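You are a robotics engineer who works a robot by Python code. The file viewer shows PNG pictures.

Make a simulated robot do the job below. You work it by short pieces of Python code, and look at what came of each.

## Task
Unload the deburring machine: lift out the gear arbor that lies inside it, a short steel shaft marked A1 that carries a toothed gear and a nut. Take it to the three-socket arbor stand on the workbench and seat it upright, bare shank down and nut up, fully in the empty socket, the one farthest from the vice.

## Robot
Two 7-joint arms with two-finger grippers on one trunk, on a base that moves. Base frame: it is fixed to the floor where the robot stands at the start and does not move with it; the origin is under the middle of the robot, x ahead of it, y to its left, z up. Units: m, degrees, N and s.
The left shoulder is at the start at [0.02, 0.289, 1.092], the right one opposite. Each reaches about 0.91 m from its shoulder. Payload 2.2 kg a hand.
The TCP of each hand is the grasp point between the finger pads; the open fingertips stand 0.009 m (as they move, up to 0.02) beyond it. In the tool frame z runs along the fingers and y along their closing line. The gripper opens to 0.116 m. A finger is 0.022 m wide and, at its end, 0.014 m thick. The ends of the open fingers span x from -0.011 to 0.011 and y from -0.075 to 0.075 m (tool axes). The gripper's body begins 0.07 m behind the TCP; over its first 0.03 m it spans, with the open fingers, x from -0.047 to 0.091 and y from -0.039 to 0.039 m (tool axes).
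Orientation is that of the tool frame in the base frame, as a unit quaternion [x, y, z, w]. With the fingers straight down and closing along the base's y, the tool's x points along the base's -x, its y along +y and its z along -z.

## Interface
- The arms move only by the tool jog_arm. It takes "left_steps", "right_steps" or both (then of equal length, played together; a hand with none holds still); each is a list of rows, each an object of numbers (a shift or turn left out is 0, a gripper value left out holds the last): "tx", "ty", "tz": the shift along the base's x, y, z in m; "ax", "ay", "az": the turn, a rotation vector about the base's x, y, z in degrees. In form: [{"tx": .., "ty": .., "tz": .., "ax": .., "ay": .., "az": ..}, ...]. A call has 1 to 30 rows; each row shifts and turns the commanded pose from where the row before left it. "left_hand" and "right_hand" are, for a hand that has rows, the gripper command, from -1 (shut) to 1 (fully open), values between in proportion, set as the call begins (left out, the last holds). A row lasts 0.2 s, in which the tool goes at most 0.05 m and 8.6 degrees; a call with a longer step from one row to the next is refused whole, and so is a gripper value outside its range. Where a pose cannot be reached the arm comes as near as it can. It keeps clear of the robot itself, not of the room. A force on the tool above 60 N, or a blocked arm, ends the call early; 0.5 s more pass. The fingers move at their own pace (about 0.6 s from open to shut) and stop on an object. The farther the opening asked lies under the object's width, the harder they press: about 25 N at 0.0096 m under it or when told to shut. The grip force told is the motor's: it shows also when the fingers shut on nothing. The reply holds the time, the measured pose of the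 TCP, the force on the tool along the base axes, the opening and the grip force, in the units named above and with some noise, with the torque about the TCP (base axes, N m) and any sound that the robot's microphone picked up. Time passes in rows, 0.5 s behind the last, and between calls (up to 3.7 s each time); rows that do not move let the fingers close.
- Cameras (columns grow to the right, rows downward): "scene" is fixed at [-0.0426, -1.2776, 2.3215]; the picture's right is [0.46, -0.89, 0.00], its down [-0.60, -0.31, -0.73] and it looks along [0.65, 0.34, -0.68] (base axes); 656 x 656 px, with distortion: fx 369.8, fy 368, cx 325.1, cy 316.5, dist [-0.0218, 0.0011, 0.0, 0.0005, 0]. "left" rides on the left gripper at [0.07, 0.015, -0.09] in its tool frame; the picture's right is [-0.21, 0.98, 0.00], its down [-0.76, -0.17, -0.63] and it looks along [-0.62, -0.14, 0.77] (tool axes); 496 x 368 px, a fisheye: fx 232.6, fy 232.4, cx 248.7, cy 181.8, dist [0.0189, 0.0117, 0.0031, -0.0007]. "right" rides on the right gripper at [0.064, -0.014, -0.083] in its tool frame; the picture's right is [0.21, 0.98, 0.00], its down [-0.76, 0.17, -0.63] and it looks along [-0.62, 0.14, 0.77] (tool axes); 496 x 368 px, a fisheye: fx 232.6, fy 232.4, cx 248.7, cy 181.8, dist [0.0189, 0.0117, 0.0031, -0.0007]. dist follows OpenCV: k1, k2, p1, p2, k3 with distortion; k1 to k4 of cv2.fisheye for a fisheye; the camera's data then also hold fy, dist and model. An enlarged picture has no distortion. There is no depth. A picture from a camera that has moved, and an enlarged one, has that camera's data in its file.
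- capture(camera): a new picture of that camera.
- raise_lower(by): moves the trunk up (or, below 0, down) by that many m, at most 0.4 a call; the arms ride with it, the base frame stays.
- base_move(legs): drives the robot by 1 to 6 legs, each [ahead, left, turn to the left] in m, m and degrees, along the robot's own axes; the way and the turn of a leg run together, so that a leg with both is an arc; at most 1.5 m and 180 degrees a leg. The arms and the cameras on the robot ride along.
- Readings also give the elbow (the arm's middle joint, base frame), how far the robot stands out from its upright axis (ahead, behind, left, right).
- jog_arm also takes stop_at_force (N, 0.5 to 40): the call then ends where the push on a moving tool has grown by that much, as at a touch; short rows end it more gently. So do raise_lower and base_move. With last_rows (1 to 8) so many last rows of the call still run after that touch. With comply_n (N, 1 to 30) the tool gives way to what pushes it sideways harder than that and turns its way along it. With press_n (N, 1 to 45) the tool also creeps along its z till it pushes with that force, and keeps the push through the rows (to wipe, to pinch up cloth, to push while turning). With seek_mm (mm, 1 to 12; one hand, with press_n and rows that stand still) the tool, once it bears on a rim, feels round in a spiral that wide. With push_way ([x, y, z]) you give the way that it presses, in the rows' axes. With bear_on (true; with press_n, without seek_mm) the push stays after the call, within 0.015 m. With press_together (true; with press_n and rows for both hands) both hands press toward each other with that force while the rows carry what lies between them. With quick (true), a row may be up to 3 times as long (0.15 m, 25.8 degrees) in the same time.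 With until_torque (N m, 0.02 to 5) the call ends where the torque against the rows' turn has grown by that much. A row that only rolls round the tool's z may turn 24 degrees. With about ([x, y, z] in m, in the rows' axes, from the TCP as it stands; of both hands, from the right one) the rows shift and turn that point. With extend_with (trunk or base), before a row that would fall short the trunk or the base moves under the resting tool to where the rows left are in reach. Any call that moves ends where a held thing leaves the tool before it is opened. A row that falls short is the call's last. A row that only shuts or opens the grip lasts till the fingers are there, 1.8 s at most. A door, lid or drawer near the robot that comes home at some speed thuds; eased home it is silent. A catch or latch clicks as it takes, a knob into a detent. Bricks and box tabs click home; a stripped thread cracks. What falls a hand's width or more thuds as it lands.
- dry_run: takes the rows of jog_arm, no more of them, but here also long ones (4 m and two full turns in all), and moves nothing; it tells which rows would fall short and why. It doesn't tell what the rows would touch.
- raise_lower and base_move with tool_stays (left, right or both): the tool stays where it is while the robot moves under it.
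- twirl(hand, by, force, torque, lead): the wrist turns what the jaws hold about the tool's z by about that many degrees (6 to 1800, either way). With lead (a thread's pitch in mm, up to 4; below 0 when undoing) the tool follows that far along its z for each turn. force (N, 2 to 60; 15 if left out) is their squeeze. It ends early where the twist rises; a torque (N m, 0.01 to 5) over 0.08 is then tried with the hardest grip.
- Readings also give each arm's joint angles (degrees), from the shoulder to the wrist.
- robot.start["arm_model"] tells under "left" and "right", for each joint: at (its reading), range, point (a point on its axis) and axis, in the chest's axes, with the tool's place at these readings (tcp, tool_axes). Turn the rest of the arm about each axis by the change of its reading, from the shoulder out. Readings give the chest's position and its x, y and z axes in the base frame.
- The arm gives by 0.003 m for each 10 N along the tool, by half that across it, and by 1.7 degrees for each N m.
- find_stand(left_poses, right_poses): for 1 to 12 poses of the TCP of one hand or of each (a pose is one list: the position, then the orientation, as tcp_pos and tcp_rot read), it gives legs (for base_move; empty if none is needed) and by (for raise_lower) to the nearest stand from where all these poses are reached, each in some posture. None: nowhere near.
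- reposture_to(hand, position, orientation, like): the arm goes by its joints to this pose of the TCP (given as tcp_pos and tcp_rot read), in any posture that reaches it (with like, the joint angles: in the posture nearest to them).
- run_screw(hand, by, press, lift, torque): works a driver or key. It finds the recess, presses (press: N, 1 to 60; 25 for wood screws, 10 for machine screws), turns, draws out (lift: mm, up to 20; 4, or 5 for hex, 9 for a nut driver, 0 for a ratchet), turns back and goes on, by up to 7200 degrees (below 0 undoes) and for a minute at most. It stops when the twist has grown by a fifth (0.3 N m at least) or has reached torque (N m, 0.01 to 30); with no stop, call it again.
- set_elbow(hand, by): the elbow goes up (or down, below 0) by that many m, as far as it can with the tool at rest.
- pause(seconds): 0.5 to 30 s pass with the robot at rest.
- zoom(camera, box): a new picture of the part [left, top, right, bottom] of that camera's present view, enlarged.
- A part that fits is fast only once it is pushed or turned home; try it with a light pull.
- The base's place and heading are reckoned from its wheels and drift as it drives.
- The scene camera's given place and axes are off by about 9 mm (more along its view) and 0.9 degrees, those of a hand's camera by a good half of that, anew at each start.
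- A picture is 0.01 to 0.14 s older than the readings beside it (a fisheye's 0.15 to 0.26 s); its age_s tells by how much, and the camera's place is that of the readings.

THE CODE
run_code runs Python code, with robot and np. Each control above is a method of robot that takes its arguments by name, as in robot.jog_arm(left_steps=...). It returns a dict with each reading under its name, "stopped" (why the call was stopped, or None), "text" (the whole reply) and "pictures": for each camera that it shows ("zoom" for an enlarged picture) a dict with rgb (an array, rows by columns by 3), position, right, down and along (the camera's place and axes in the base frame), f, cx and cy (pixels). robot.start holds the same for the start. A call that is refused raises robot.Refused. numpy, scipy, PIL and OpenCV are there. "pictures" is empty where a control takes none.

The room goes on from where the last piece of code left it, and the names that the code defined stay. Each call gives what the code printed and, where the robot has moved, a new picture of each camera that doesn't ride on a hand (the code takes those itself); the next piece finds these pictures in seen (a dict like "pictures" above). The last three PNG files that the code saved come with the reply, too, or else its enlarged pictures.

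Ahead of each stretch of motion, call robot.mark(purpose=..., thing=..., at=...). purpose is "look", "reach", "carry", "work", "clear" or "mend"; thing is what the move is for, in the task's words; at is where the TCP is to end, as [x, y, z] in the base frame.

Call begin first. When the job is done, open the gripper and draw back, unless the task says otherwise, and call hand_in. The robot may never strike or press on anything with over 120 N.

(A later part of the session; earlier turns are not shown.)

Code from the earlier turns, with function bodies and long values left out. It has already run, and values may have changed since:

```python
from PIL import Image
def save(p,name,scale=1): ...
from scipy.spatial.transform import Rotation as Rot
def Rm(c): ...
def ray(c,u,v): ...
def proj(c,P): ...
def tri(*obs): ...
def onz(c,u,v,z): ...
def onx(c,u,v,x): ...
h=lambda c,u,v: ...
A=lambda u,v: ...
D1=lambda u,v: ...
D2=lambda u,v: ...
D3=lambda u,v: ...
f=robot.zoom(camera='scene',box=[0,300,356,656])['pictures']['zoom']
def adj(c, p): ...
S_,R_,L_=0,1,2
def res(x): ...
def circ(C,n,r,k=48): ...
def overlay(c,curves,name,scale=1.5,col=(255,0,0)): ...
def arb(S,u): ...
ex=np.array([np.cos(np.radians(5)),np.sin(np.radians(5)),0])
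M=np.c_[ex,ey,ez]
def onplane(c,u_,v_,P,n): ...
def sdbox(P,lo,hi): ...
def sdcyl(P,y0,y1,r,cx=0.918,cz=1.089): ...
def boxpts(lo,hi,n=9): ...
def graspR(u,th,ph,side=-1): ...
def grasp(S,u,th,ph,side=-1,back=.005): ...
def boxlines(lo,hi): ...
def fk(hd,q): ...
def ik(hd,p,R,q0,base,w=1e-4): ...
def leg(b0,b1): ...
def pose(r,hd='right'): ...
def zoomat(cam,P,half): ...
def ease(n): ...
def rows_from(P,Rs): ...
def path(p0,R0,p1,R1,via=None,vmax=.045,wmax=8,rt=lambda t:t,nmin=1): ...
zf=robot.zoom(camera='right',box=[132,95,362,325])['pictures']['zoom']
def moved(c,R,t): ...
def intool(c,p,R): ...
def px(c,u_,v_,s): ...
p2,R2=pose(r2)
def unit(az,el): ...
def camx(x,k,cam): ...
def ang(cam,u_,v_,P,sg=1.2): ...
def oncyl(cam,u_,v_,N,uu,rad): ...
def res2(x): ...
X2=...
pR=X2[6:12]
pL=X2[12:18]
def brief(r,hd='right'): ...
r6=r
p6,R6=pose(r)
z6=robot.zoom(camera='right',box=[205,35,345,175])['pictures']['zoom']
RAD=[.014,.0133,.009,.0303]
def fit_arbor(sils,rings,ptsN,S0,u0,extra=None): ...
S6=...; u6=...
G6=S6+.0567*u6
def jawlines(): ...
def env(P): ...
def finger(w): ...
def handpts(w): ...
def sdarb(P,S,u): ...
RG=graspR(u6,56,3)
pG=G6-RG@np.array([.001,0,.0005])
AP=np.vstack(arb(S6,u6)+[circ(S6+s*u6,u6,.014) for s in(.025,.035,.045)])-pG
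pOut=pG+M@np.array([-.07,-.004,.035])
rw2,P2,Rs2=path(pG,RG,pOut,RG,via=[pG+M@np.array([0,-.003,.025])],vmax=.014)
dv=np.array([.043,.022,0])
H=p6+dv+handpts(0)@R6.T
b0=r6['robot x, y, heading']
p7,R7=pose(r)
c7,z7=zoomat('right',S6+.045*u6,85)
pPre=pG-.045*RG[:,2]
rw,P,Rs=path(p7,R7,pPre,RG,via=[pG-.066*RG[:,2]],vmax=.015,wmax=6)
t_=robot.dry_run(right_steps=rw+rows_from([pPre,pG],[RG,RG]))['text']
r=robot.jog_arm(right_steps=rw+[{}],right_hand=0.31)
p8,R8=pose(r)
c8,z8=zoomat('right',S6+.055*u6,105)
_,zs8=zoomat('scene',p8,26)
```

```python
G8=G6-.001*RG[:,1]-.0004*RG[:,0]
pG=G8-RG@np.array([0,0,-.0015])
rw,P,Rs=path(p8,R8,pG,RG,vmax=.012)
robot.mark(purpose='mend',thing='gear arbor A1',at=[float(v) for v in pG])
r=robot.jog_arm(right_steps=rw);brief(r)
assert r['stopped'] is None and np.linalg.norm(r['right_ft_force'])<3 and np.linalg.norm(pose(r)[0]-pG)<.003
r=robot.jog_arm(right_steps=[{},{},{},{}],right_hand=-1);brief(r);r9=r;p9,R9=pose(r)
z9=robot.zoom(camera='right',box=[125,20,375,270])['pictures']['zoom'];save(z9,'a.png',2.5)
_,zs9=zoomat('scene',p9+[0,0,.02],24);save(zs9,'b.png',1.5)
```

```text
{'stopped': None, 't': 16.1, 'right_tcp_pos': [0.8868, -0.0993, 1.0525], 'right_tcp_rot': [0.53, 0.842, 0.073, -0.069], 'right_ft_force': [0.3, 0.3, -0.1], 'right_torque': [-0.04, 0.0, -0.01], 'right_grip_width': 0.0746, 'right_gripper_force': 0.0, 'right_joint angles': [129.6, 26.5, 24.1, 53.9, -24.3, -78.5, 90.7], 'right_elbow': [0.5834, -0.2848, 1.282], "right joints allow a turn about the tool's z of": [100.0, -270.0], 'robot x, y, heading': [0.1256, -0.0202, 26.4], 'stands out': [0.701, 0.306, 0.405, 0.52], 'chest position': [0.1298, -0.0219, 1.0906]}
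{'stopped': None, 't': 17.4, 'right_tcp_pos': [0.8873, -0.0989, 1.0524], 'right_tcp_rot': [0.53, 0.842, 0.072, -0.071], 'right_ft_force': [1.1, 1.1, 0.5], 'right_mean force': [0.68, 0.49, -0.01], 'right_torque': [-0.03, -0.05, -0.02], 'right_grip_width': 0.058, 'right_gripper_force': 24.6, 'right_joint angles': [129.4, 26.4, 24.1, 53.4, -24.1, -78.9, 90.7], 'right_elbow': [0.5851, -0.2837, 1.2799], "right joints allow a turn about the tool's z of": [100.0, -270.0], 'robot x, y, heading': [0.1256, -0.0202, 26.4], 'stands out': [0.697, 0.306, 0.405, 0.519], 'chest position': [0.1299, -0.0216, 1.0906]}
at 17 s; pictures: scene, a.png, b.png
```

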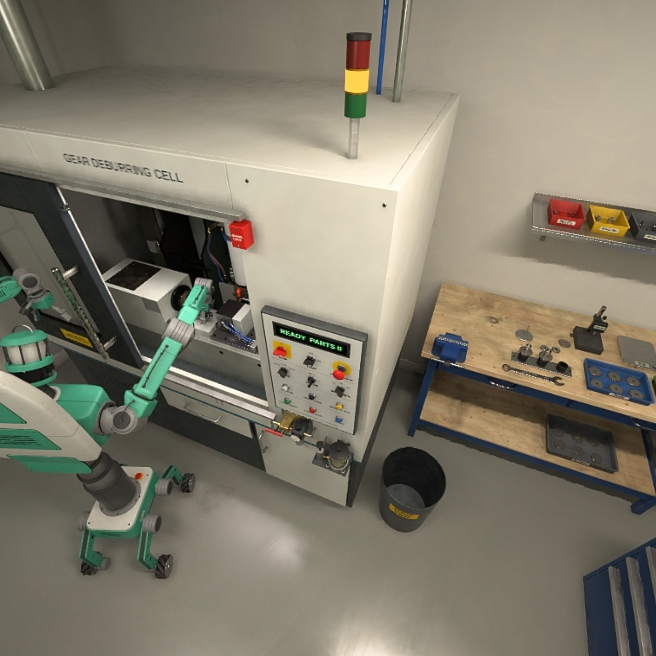

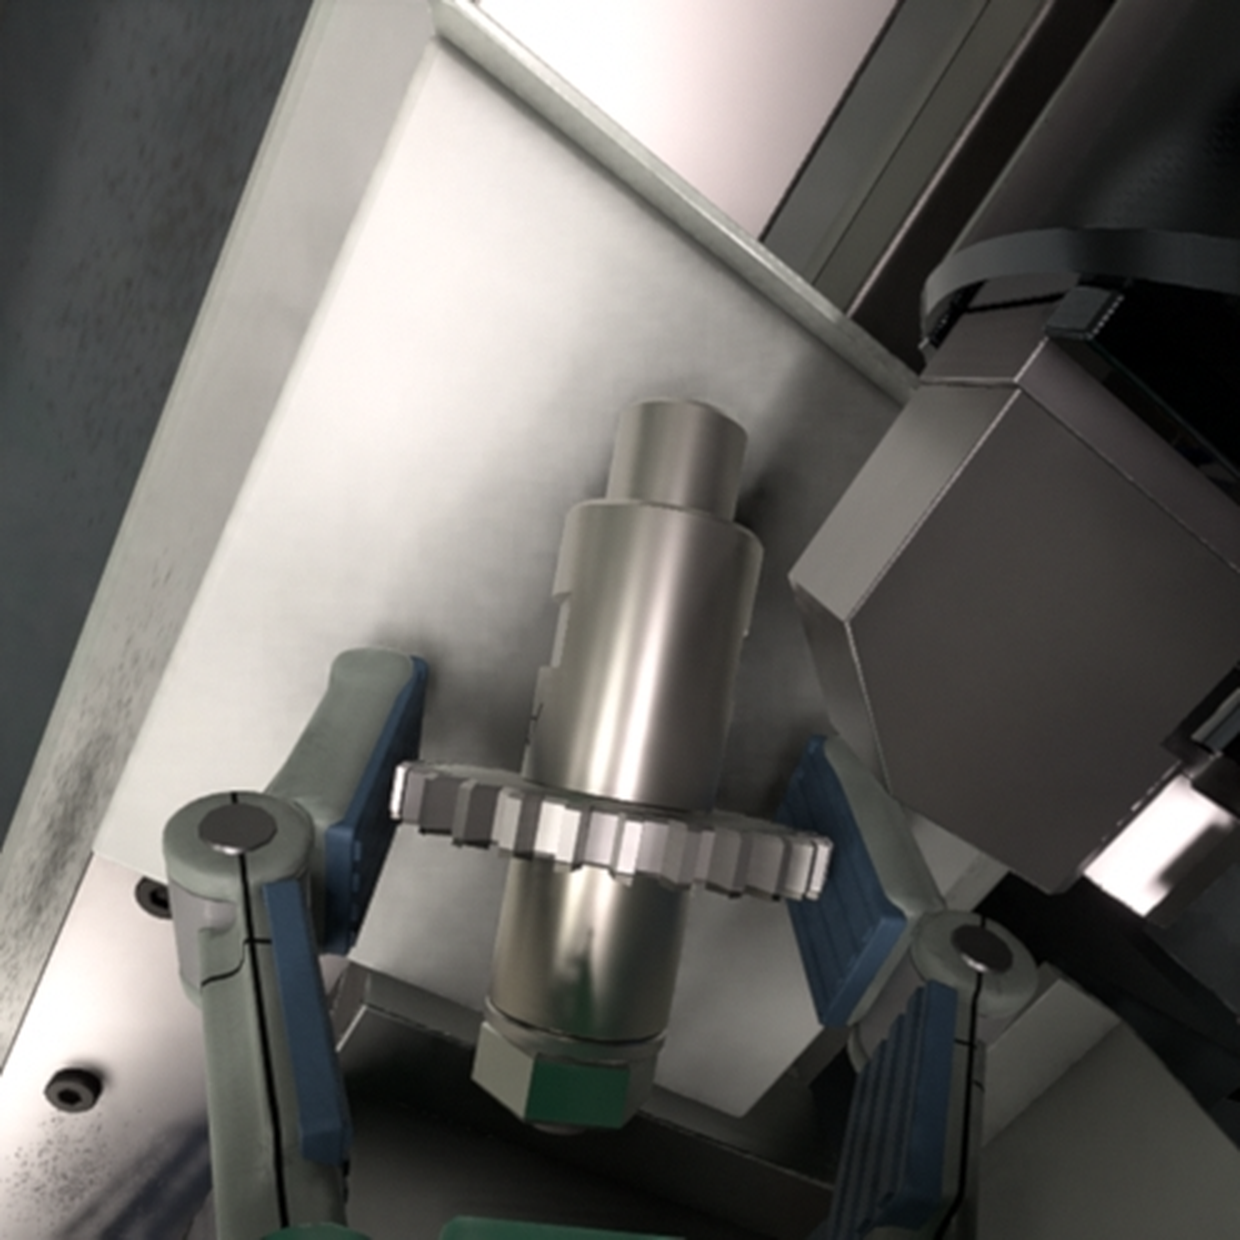

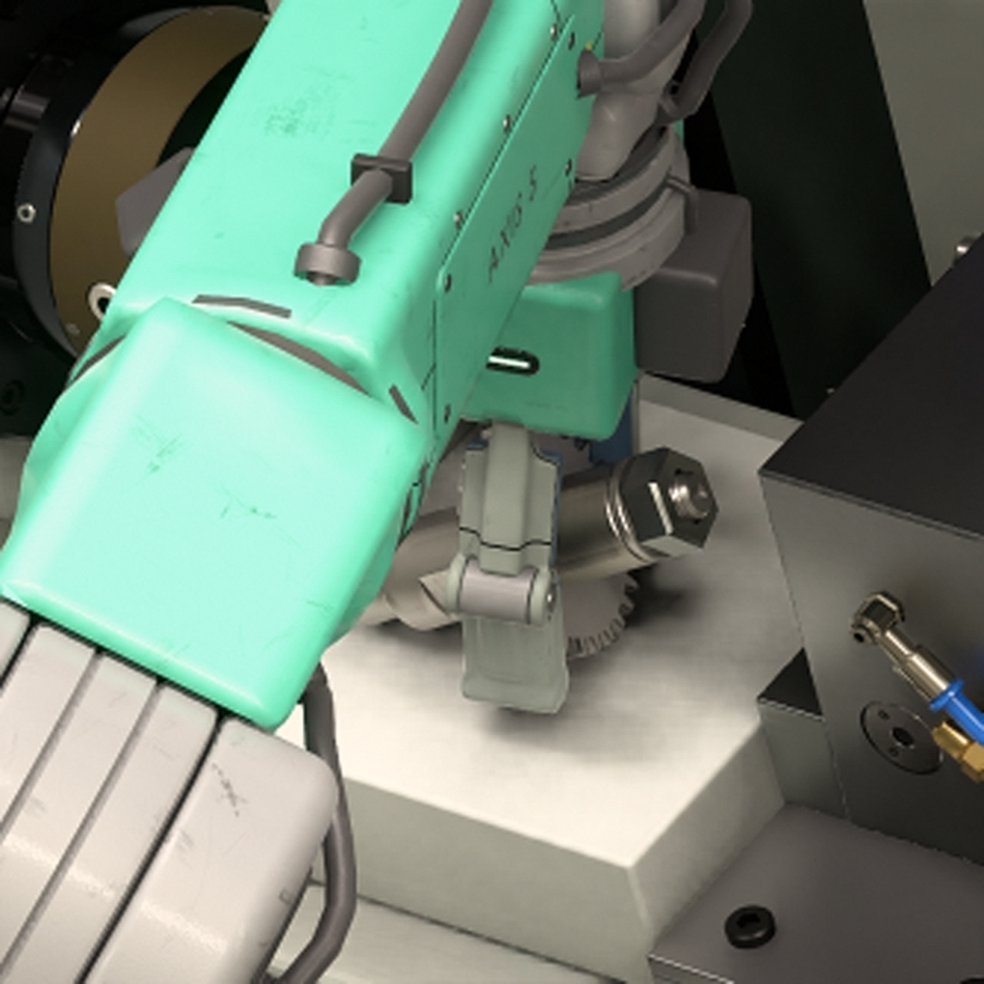

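```python
pL1=p9+M@np.array([-.006,-.003,.021])
rw,P,Rs=path(p9,R9,pL1,R9,via=[p9+[0,-.001,.013]],vmax=.007)
robot.mark(purpose='carry',thing='gear arbor A1',at=[float(v) for v in pL1])
r=robot.jog_arm(right_steps=rw+[{},{},{}]);brief(r);r10=r;p10,R10=pose(r)
z10=robot.zoom(camera='right',box=[125,20,375,270])['pictures']['zoom'];save(z10,'a.png',2.5)
_,zs10=zoomat('scene',p9+[0,0,.02],24);save(zs10,'b.png',1.5)
```

```text
{'stopped': None, 't': 19.1, 'right_tcp_pos': [0.8818, -0.1052, 1.0721], 'right_tcp_rot': [0.531, 0.842, 0.072, -0.071], 'right_ft_force': [-0.3, 0.5, -5.8], 'right_mean force': [-0.35, -0.28, -4.84], 'right_torque': [-0.05, 0.01, -0.01], 'right_grip_width': 0.058, 'right_gripper_force': 24.8, 'right_joint angles': [131.4, 26.4, 23.7, 53.3, -23.8, -80.9, 90.7], 'right_elbow': [0.5798, -0.2852, 1.2891], "right joints allow a turn about the tool's z of": [100.0, -270.0], 'robot x, y, heading': [0.1256, -0.0202, 26.4], 'stands out': [0.691, 0.306, 0.405, 0.521], 'chest position': [0.1316, -0.0215, 1.0906]}
at 19 s; pictures: scene, a.png, b.png
```

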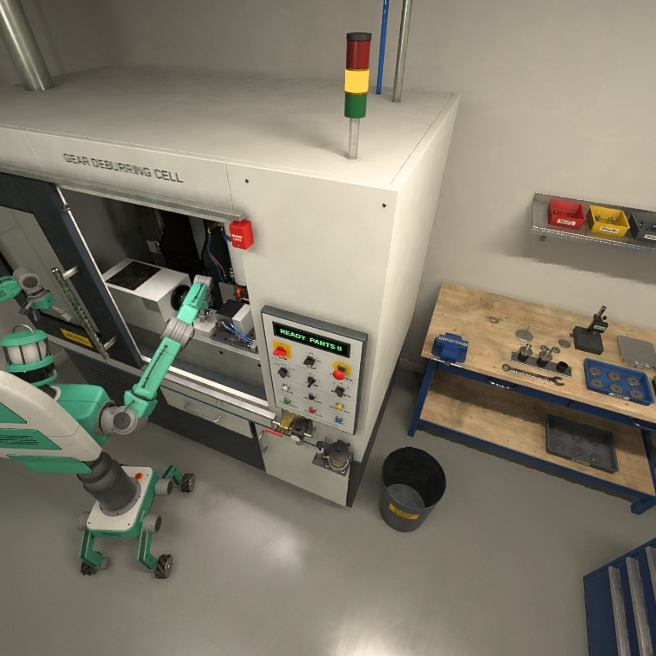

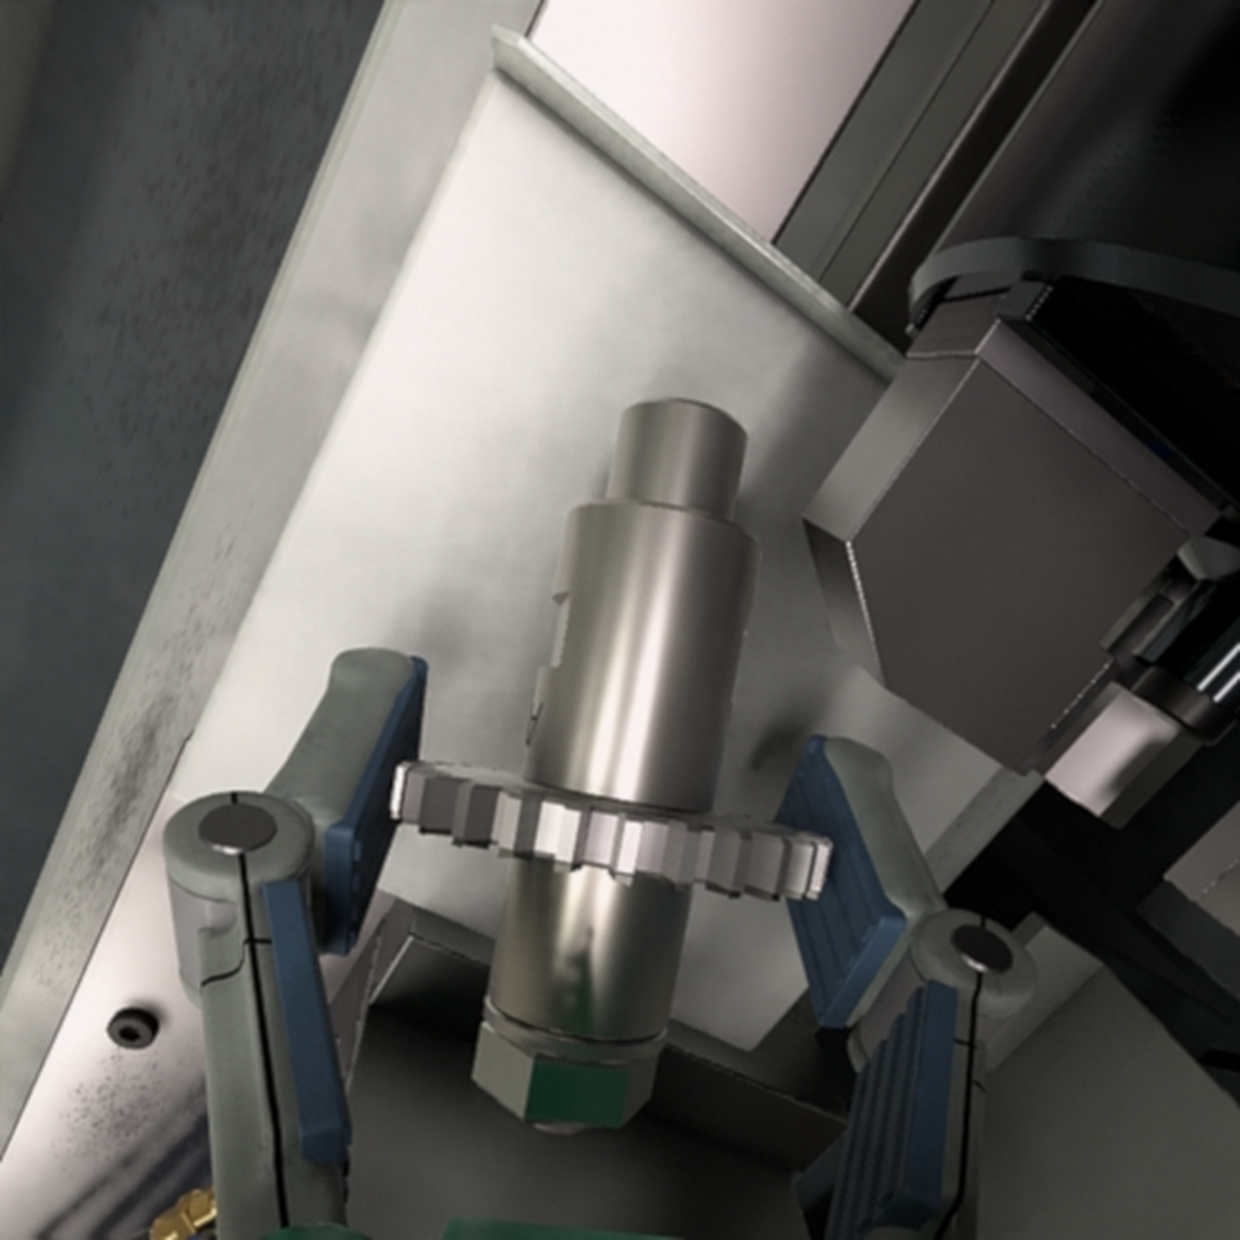

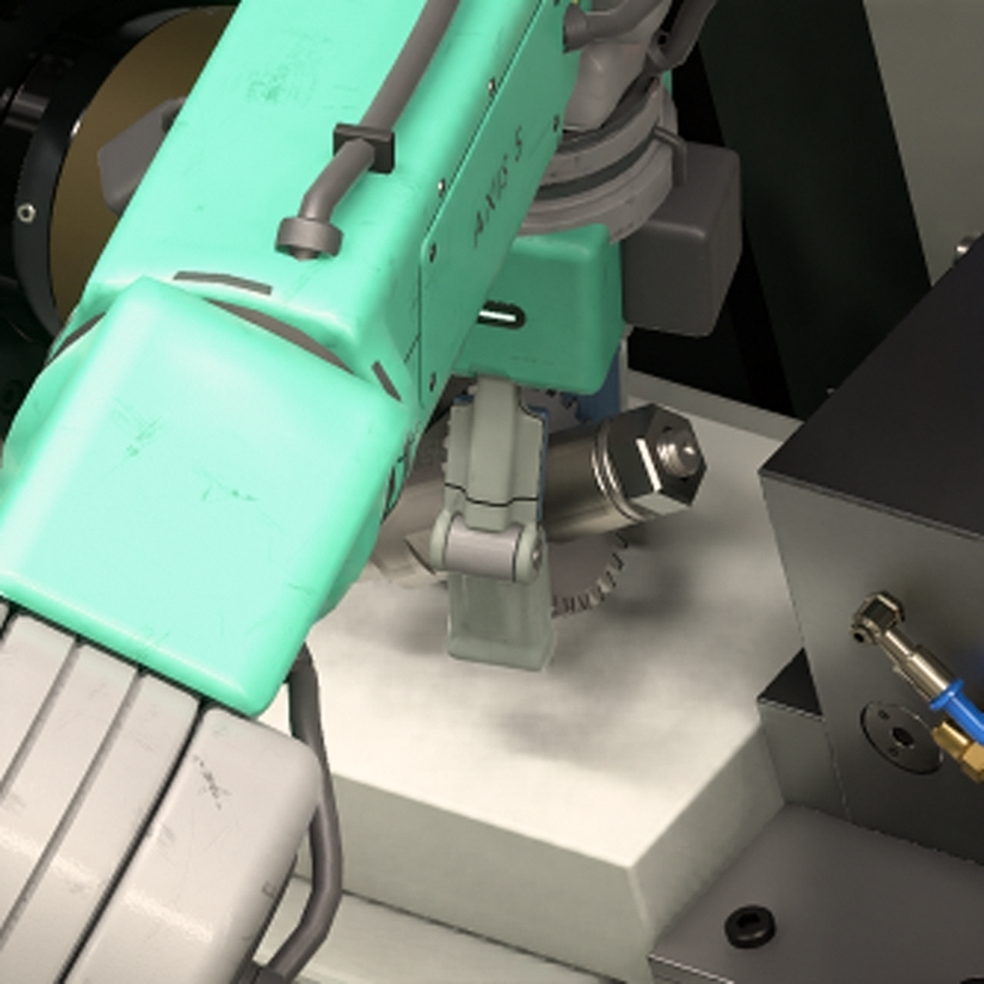

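```python
CAMT=intool(adj(zf,pR),p2,R2)   # calibrated right camera in the tool frame
def toolcam(c):
    d=dict(c)
    for k in('position','right','down','along'): d[k]=CAMT[k]
    return d
def worldcam(c,p,R): return moved(toolcam(c),R,p)
print(CAMT['position'],[intool(adj(z_,pR),p_,R_m)['position'] for z_,p_,R_m in((z6,p6,R6),(z9,p9,R9),(z10,p10,R10))])
zt_=toolcam(z10);RAD[3]=.031
St,ut,s_=fit_arbor([(zt_,2.5,0,[(565,520),(556,585),(762,555),(750,625),(716,800)]),(zt_,2.5,1,[(510,860),(488,990),(690,890),(668,1020)]),(zt_,2.5,2,[(620,420),(607,495),(747,445),(735,515)]),(zt_,2.5,3,[(393,792),(829,868)])],
 [(zt_,2.5,.0845,.0133,[(530,1029),(580,1041),(630,1043)]),(zt_,2.5,.015,.014,[(620,500),(670,505),(720,518)]),(zt_,2.5,0,.009,[(650,401),(685,400),(720,409)])],[],R9.T@(S6-p9),R9.T@u6)
print(St,ut,'theta',np.degrees(np.arccos(-ut[2])),'gear',St+.0568*ut,s_.cost,'prior',R9.T@u6)
def Rz(a): return Rot.from_euler('z',a,degrees=True).as_matrix()
def Ry(a): return Rot.from_euler('y',a,degrees=True).as_matrix()
Rdown=np.diag([-1.,1,-1])
b0=r10['robot x, y, heading']
pC=np.array([b0[0],b0[1],0])+Rz(b0[2])@np.array([.43,-.28,1.12]);RC=Rz(b0[2]-10)@Ry(-15)@Rdown
rw,P,Rs=path(p10,R10,pC,RC,via=[p10+M@np.array([-.035,-.002,.016]),p10+M@np.array([-.14,-.01,.05])],vmax=.035,wmax=7.5,rt=lambda t:np.clip((t-.3)/.7,0,1)**1.3)
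APt=np.vstack(arb(St,ut)+[circ(St+s*ut,ut,.014) for s in(.025,.035,.045)])
print(pC,len(rw));q=np.array(r10['right_joint angles'])
for p_,R_m in zip(P,Rs):
    q,e_,PP=ik('right',p_,R_m,q,b0)
    print(p_,round(1000*min(env(p_+handpts(.06)@R_m.T).values())),round(1000*min(env(p_+APt@R_m.T).values())),q.round(),PP[3].round(2))
print(robot.dry_run(right_steps=rw)['text'])
```

```text
[ 0.0768 -0.0167 -0.099 ] [array([ 0.0779, -0.0143, -0.0991]), array([ 0.0755, -0.0169, -0.0994]), array([ 0.0756, -0.0149, -0.0992])]
[0.0463 0.0004 0.0313] [-0.8219 -0.0031 -0.5696] theta 55.280180577306986 gear [-0.0004  0.0002 -0.0011] 2.203580185121649 prior [-0.8286 -0.0057 -0.5597]
[ 0.6353 -0.0798  1.12  ] 22
[ 0.8818 -0.1052  1.0721] 13 17 [130.  26.  24.  52. -24. -81.  90.] [ 0.58 -0.28  1.28]
[ 0.8797 -0.1055  1.0731] 13 17 [130.  26.  24.  53. -24. -81.  90.] [ 0.58 -0.28  1.29]
[ 0.875  -0.1062  1.0751] 14 16 [132.  27.  24.  54. -24. -81.  91.] [ 0.58 -0.29  1.29]
[ 0.8682 -0.1072  1.0778] 15 17 [133.  27.  23.  57. -24. -80.  92.] [ 0.57 -0.29  1.3 ]
[ 0.8606 -0.1082  1.0807] 15 20 [135.  28.  23.  59. -24. -79.  92.] [ 0.57 -0.3   1.3 ]
[ 0.8521 -0.1092  1.0838] 14 25 [137.  28.  22.  62. -25. -78.  93.] [ 0.56 -0.31  1.31]
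[ 0.8429 -0.1101  1.0869] 15 31 [139.  29.  22.  65. -25. -78.  94.] [ 0.56 -0.31  1.32]
[ 0.8328 -0.111   1.0902] 19 36 [140.  29.  22.  68. -25. -77.  95.] [ 0.55 -0.32  1.32]
[ 0.8221 -0.1117  1.0934] 23 41 [142.  30.  22.  71. -26. -76.  94.] [ 0.54 -0.33  1.33]
[ 0.8106 -0.1122  1.0966] 29 45 [145.  30.  22.  74. -28. -75.  92.] [ 0.54 -0.33  1.34]
[ 0.7986 -0.1124  1.0998] 39 50 [147.  31.  22.  78. -30. -75.  90.] [ 0.53 -0.34  1.34]
[ 0.786  -0.1122  1.1028] 48 57 [149.  31.  22.  81. -31. -74.  88.] [ 0.52 -0.34  1.35]
[ 0.7729 -0.1117  1.1058] 60 65 [151.  31.  23.  84. -33. -73.  85.] [ 0.51 -0.35  1.35]
[ 0.7592 -0.1108  1.1085] 75 75 [153.  32.  23.  88. -35. -72.  82.] [ 0.5  -0.36  1.36]
[ 0.7452 -0.1094  1.1111] 87 86 [155.  32.  24.  91. -37. -72.  80.] [ 0.5  -0.36  1.36]
[ 0.7307 -0.1074  1.1134] 99 97 [157.  33.  25.  95. -39. -71.  77.] [ 0.49 -0.37  1.37]
[ 0.7159 -0.1048  1.1155] 112 109 [158.  33.  26.  99. -42. -70.  74.] [ 0.48 -0.38  1.37]
[ 0.7008 -0.1016  1.1172] 126 121 [160.  34.  27. 102. -44. -70.  71.] [ 0.47 -0.38  1.38]
[ 0.6855 -0.0977  1.1185] 142 134 [162.  34.  28. 106. -46. -69.  68.] [ 0.47 -0.39  1.38]
[ 0.67   -0.093   1.1195] 157 147 [163.  34.  30. 109. -47. -68.  65.] [ 0.46 -0.39  1.38]
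[ 0.6542 -0.0875  1.12  ] 170 161 [164.  35.  32. 112. -49. -67.  61.] [ 0.46 -0.4   1.38]
[ 0.6416 -0.0825  1.1201] 177 171 [165.  35.  33. 115. -51. -67.  59.] [ 0.45 -0.4   1.38]
[ 0.6353 -0.0798  1.12  ] 181 177 [165.  35.  34. 116. -51. -66.  58.] [ 0.45 -0.4   1.38]
every row is in reach
at 19 s; pictures: scene
```

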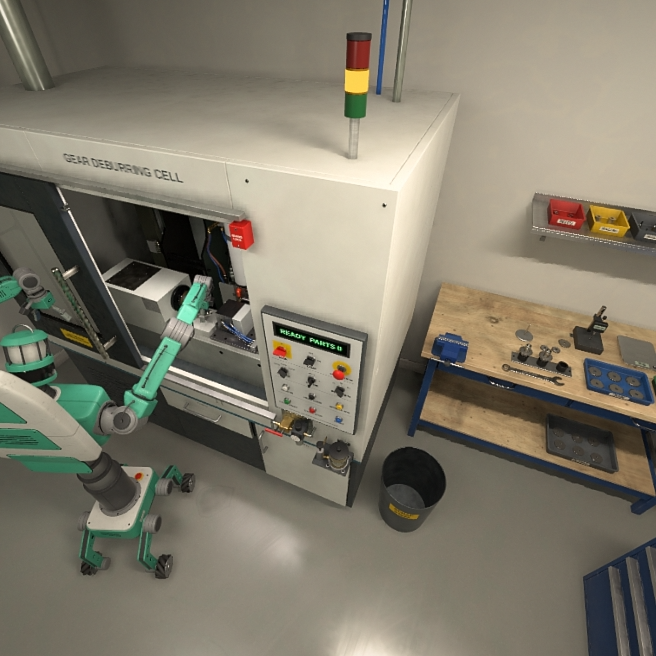

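```python
robot.mark(purpose='carry',thing='gear arbor A1',at=[float(v) for v in pC])
r=robot.jog_arm(right_steps=rw);brief(r);r11=r;p11,R11=pose(r)
z11=robot.zoom(camera='right',box=[125,20,375,270])['pictures']['zoom'];overlay(toolcam(z11),arb(St,ut),'a.png',2)
c11=robot.capture(camera='right')['pictures']['right'];save(c11,'b.png',2)
print(r['left_tcp_pos'],r['left_elbow'])
f_c=camx(X2,S_,f)
# fittings on the machine front: positions along their rays
for nm,(a_,b_) in dict(oiler_plate_front=(866,437),oiler_plate_right=(950,470),estop=(934,200),panel_top_left=(728,33),panel_bot_right=(972,360)).items():
    print(nm,[onplane(*px(f_c,a_,b_,1.5),ex*x_,ex).round(3) for x_ in(.50,.56)])
```

```text
{'stopped': None, 't': 24.0, 'right_tcp_pos': [0.6353, -0.0806, 1.1226], 'right_tcp_rot': [-0.142, 0.981, 0.022, 0.128], 'right_ft_force': [0.7, -0.3, -5.7], 'right_torque': [0.03, -0.06, 0.04], 'right_grip_width': 0.058, 'right_gripper_force': 24.7, 'right_joint angles': [160.9, 40.0, 41.9, 116.0, -56.2, -72.4, 61.9], 'right_elbow': [0.4768, -0.4142, 1.3611], "right joints allow a turn about the tool's z of": [120.0, -240.0], 'robot x, y, heading': [0.1255, -0.0203, 26.4], 'stands out': [0.458, 0.306, 0.405, 0.59], 'chest position': [0.1309, -0.0216, 1.0901]}
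[0.4141, 0.2585, 1.2705] [0.0784, 0.327, 1.4409]
oiler_plate_front [array([ 0.58 , -0.892,  0.786]), array([ 0.637, -0.857,  0.647])]
oiler_plate_right [array([ 0.593, -1.036,  0.791]), array([ 0.651, -1.014,  0.653])]
estop [array([ 0.588, -0.988,  1.44 ]), array([ 0.646, -0.963,  1.36 ])]
panel_top_left [array([ 0.567, -0.744,  1.608]), array([ 0.623, -0.696,  1.544])]
panel_bot_right [array([ 0.594, -1.052,  1.134]), array([ 0.652, -1.032,  1.027])]
at 24 s; pictures: scene, a.png, b.png
```

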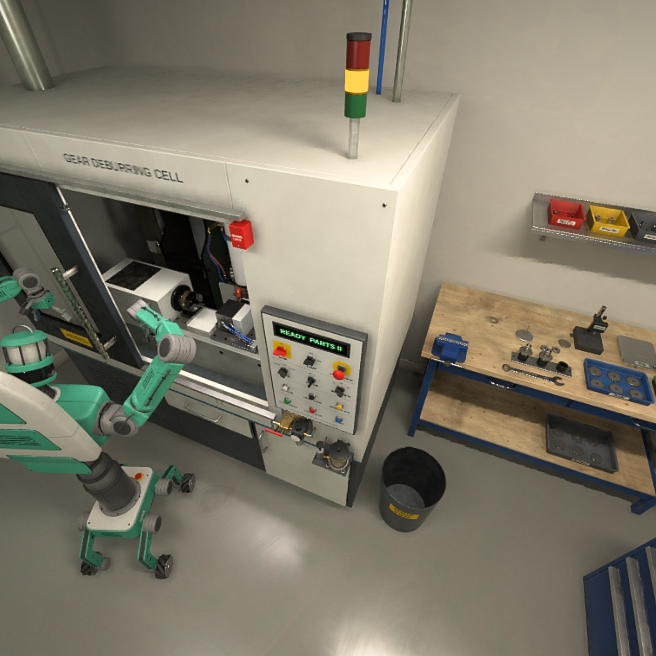

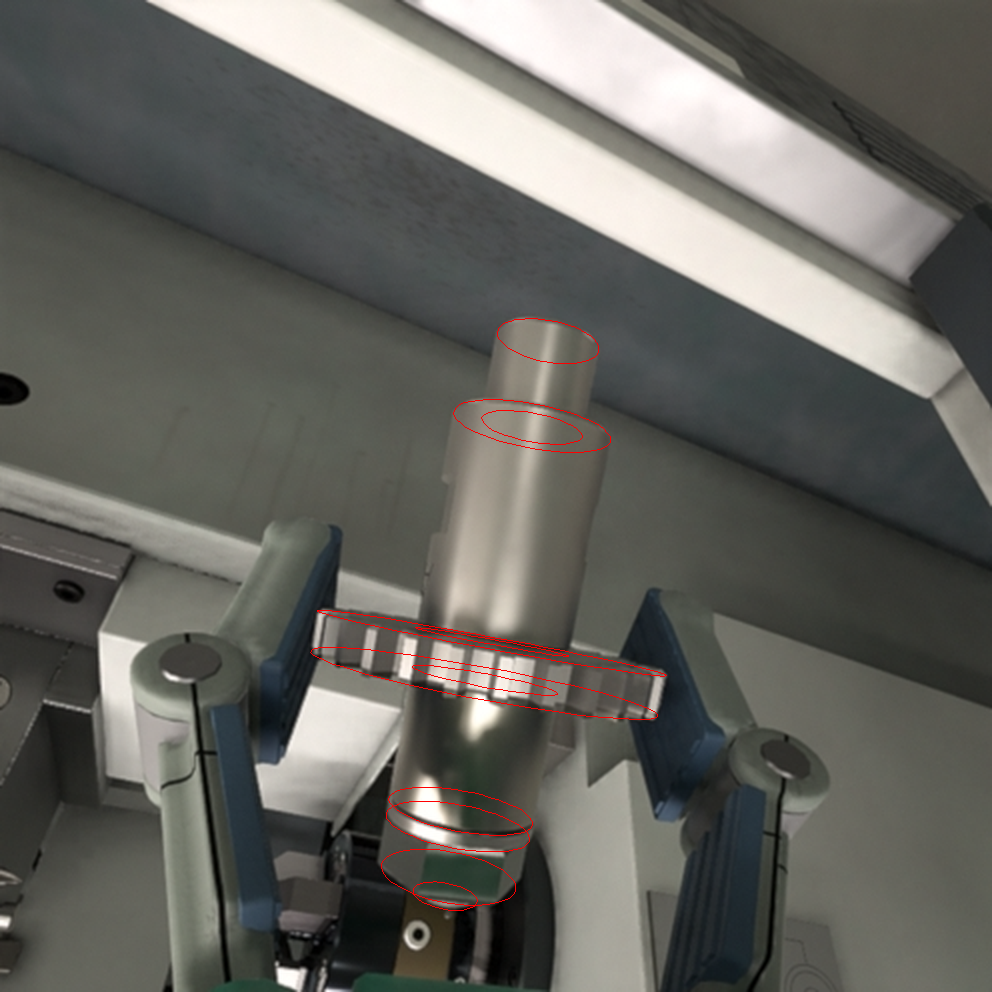

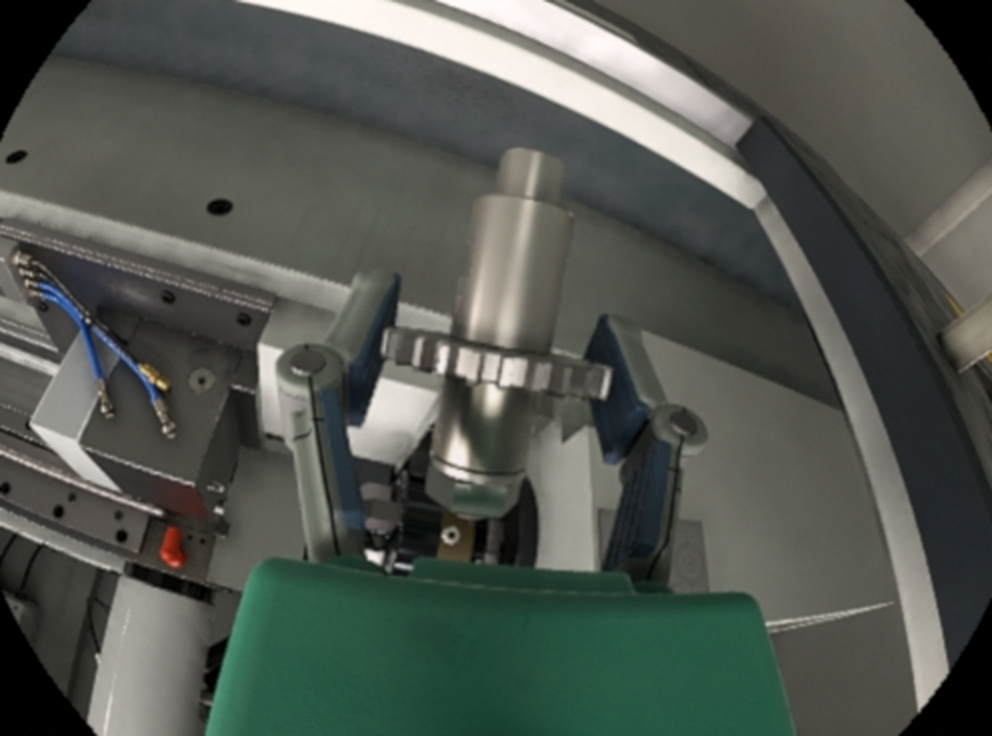

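```python
RP=dict(lhand=(.38,.123,.08),rhand=(.43,-.28,.05),relb=(.14,-.509,.085),lelb=(.11,.33,.076),lsh=(.02,.29,.09),rsh=(.02,-.29,.09),fl=(.22,.17,.07),fr=(.22,-.17,.07),rl=(-.23,.17,.08),rr=(-.23,-.17,.08))
def route(b0,W):
    legs=[];B=[];b_=np.array(b0,float)
    for w in W:
        l=leg(b_,w);legs.append(l);x=b_.copy()
        for i in range(40):
            a_=x[2]+l[2]/80;x[:2]+=(Rz(a_)@np.array([l[0],l[1],0]))[:2]/40;x[2]+=l[2]/40;B.append(x.copy())
        b_=np.array(w,float)
    return legs,B
def clear2d(B):
    out={}
    for x in B:
        for k,(a_,b_,r_) in RP.items():
            p=np.array([x[0],x[1],0])+Rz(x[2])@np.array([a_,b_,0]);pm=(p@M)[None]
            d=dict(handle=np.hypot(p[0]-.485,p[1]-.135)-.015,door=sdbox(pm,[.57,.04,-9],[2,1.5,9])[0],panel=sdbox(pm,[.49,-1.11,-9],[2,-.66,9])[0],cab=sdbox(pm,[-.3,-3,-9],[.82,-2.32,9])[0])
            if k in('fl','fr','rl','rr'): d['bin']=np.hypot(p[0]-.91,p[1]+1.30)-.165
            for o,v in d.items():
                if o not in out or v-r_<out[o][0]: out[o]=(round(float(v-r_),3),k)
    return out
b0=r11['robot x, y, heading']
W=[(-.06,-.10,14),(0.0,-.65,-22),(.16,-1.38,-35),(.42,-1.76,-5),(.82,-1.83,15)]
legs,B=route(b0,W);print(np.array(legs))
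for i in range(len(W)): print(i,clear2d(B[40*i:40*i+40]))
print(clear2d(B[:1]),clear2d(B[10:11]))
```

```text
[[ -0.202   -0.0108 -12.4   ]
 [  0.0999  -0.5535 -36.    ]
 [  0.49    -0.5664 -13.    ]
 [  0.3786  -0.2712  30.    ]
 [  0.3944  -0.1051  20.    ]]
0 {'handle': (0.039, 'lhand'), 'door': (0.061, 'lhand'), 'panel': (0.121, 'relb'), 'cab': (1.66, 'relb'), 'bin': (1.064, 'fr')}
1 {'handle': (0.102, 'lhand'), 'door': (0.172, 'lhand'), 'panel': (0.058, 'lhand'), 'cab': (1.07, 'relb'), 'bin': (0.637, 'fr')}
2 {'handle': (0.504, 'lelb'), 'door': (0.519, 'lelb'), 'panel': (0.014, 'lhand'), 'cab': (0.366, 'relb'), 'bin': (0.242, 'fl')}
3 {'handle': (1.2, 'lsh'), 'door': (1.181, 'lsh'), 'panel': (0.11, 'lelb'), 'cab': (-0.08, 'relb'), 'bin': (0.167, 'fl')}
4 {'handle': (1.489, 'lelb'), 'door': (1.457, 'lelb'), 'panel': (0.305, 'lelb'), 'cab': (-0.141, 'relb'), 'bin': (0.082, 'fl')}
{'handle': (0.047, 'lhand'), 'door': (0.061, 'lhand'), 'panel': (0.125, 'relb'), 'cab': (1.777, 'relb'), 'bin': (1.091, 'fr')} {'handle': (0.039, 'lhand'), 'door': (0.095, 'lhand'), 'panel': (0.125, 'relb'), 'cab': (1.741, 'relb'), 'bin': (1.076, 'fr')}
at 24 s; pictures: none, as the robot has not moved
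```

```python
W=[(-.07,-.06,16),(-.04,-.62,-38),(.13,-1.30,-42)]
legs,B=route(b0,W);print(np.array(legs))
cl_=[clear2d(B[40*i:40*i+40]) for i in range(len(W))]
for c_ in cl_: print(c_)
assert min(c_['panel'][0] for c_ in cl_)>.07 and cl_[0]['handle'][0]>.04
robot.mark(purpose='carry',thing='gear arbor A1',at=[1.553,-1.784,0.94])
r=robot.base_move(legs=legs);brief(r);r12=r
c12=robot.capture(camera='right')['pictures']['right'];l12=robot.capture(camera='left')['pictures']['left']
Image.fromarray(c12['rgb']).rotate(180).resize((1240,920),Image.LANCZOS).save('a.png')
Image.fromarray(l12['rgb']).rotate(180).resize((1240,920),Image.LANCZOS).save('b.png')
```

```text
[[ -0.1969   0.0337 -10.4   ]
 [  0.1415  -0.5647 -54.    ]
 [  0.5674  -0.4117  -4.    ]]
{'handle': (0.048, 'lhand'), 'door': (0.062, 'lhand'), 'panel': (0.126, 'relb'), 'cab': (1.708, 'relb'), 'bin': (1.09, 'fr')}
{'handle': (0.089, 'lhand'), 'door': (0.16, 'lhand'), 'panel': (0.08, 'lhand'), 'cab': (1.154, 'relb'), 'bin': (0.72, 'fl')}
{'handle': (0.533, 'lelb'), 'door': (0.542, 'lelb'), 'panel': (0.087, 'lelb'), 'cab': (0.458, 'rhand'), 'bin': (0.268, 'fl')}
{'stopped': None, 't': 102.1, 'right_tcp_pos': [0.2512, -1.8027, 1.1218], 'right_tcp_rot': [0.441, 0.888, -0.054, 0.118], 'right_ft_force': [-1.1, -0.7, -4.4], 'right_torque': [-0.02, -0.04, 0.01], 'right_grip_width': 0.058, 'right_gripper_force': 24.5, 'right_joint angles': [161.1, 40.1, 41.8, 116.0, -56.2, -72.4, 61.9], 'right_elbow': [-0.1198, -1.77, 1.3591], 'robot x, y, heading': [0.1247, -1.3037, -42.8], 'stands out': [0.458, 0.309, 0.405, 0.591], 'chest position': [0.1273, -1.3105, 1.0901]}
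at 102 s; pictures: scene, a.png, b.png
```

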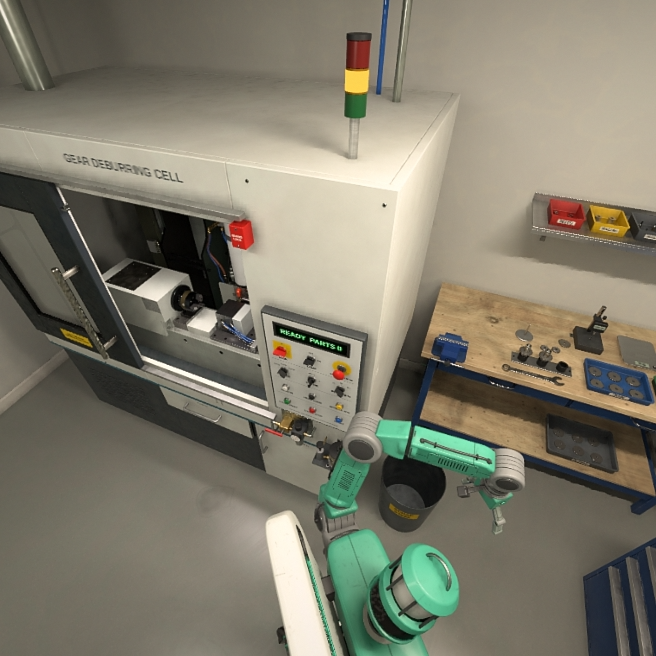

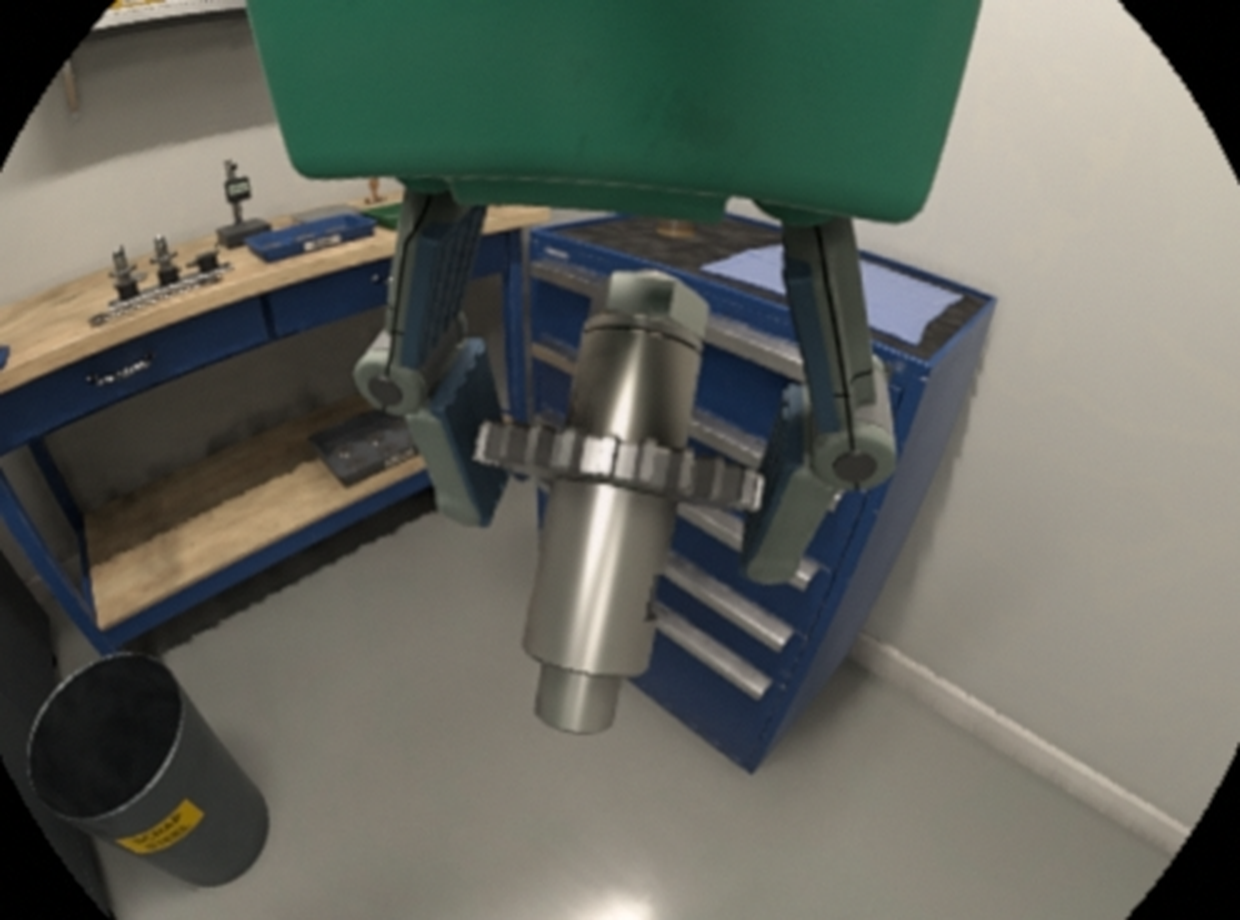

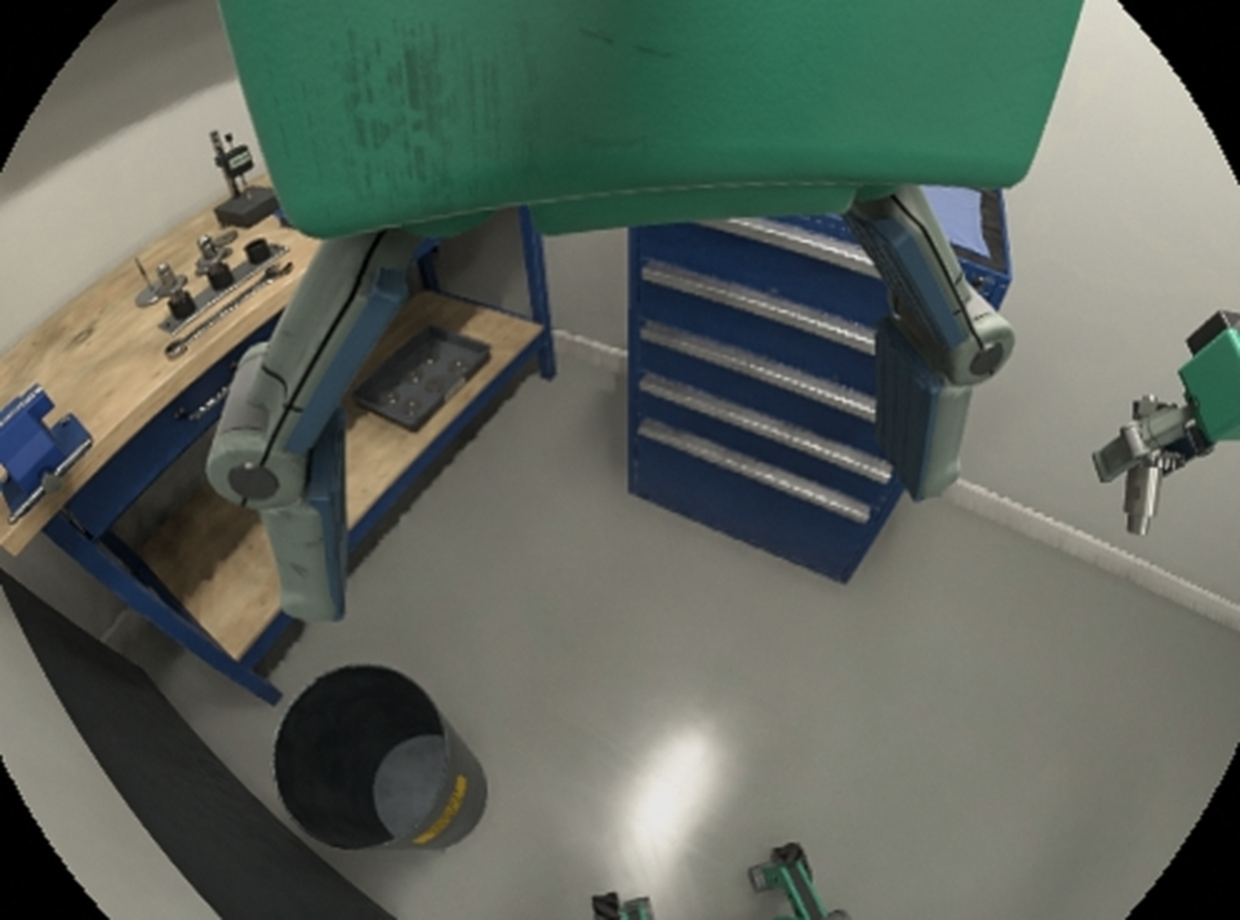

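```python
def rpx(c,u_,v_,s):
    H,W_=c['rgb'].shape[:2];_,a_,b_=px(c,u_,v_,s);return (c,W_-1-a_,H-1-b_)
def rsave(c,name,s=2.5):
    H,W_=c['rgb'].shape[:2];Image.fromarray(c['rgb']).rotate(180).resize((int(W_*s),int(H*s)),Image.LANCZOS).save(name)
cR=adj(c12,pR);cL=adj(l12,pL)
print('cab floor near',onz(*rpx(cR,752,772,2.5),0),onz(*rpx(cL,846,583,2.5),0),'far',onz(*rpx(cL,630,492,2.5),0))
print('cab top near',tri(rpx(cR,930,364,2.5),rpx(cL,1010,275,2.5)))
print('bench leg',onz(*rpx(cL,276,704,2.5),0),onz(*rpx(cL,548,379,2.5),0))
print('wall',onz(*rpx(cR,1180,860,2.5),0),onz(*rpx(cR,850,660,2.5),0))
print('socket',tri(rpx(cR,206,256,2.5),rpx(cL,256,246,2.5)))
print('bin floor',[onz(*rpx(cL,a_,b_,2.5),0).round(3) for a_,b_ in((486,790),(470,832),(440,850))],[onz(*rpx(cR,a_,b_,2.5),0).round(3) for a_,b_ in((268,820),(250,868),(210,886))])
for z in(.36,.40,.44): print(z,[onz(*rpx(cL,a_,b_,2.5),z).round(3) for a_,b_ in((446,745),(355,665),(275,760),(360,848))])
print('oil can',onz(*rpx(cR,678,232,2.5),1.0))
_,zl12=zoomat('left',pose(r12)[0],36);p12,R12=pose(r12)
overlay(adj(zl12,pL),arb(p12+R12@St,R12@ut),'a.png',2)
_,zr12=zoomat('right',[1.55,-1.72,.92],36);rsave(zr12,'b.png',2)
_,zl12b=zoomat('left',[1.55,-1.72,.92],36);rsave(zl12b,'c.png',2)
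```

```text
cab floor near [ 0.3419 -2.3479  0.    ] [ 0.3376 -2.3502  0.    ] far [ 1.0082 -2.2814  0.    ]
cab top near (array([ 0.3449, -2.3438,  0.9741]), array([0.0038, 0.0038]))
bench leg [ 1.3763 -1.1807  0.    ] [ 1.5227 -2.5341  0.    ]
wall [-0.7217 -2.8928  0.    ] [ 0.3625 -2.7803  0.    ]
socket (array([ 1.5277, -1.7743,  0.9314]), array([0.0006, 0.0006]))
bin floor [array([ 0.803, -1.388,  0.   ]), array([ 0.77 , -1.288,  0.   ]), array([ 0.797, -1.21 ,  0.   ])] [array([ 0.861, -1.432,  0.   ]), array([ 0.779, -1.352,  0.   ]), array([ 0.783, -1.252,  0.   ])]
0.36 [array([ 0.817, -1.413,  0.36 ]), array([ 1.062, -1.411,  0.36 ]), array([ 1.05 , -1.167,  0.36 ]), array([ 0.814, -1.171,  0.36 ])]
0.4 [array([ 0.803, -1.413,  0.4  ]), array([ 1.038, -1.411,  0.4  ]), array([ 1.027, -1.177,  0.4  ]), array([ 0.799, -1.181,  0.4  ])]
0.44 [array([ 0.788, -1.413,  0.44 ]), array([ 1.013, -1.412,  0.44 ]), array([ 1.003, -1.187,  0.44 ]), array([ 0.785, -1.19 ,  0.44 ])]
oil can [ 0.7728 -2.3805  1.    ]
at 102 s; pictures: a.png, b.png, c.png
```

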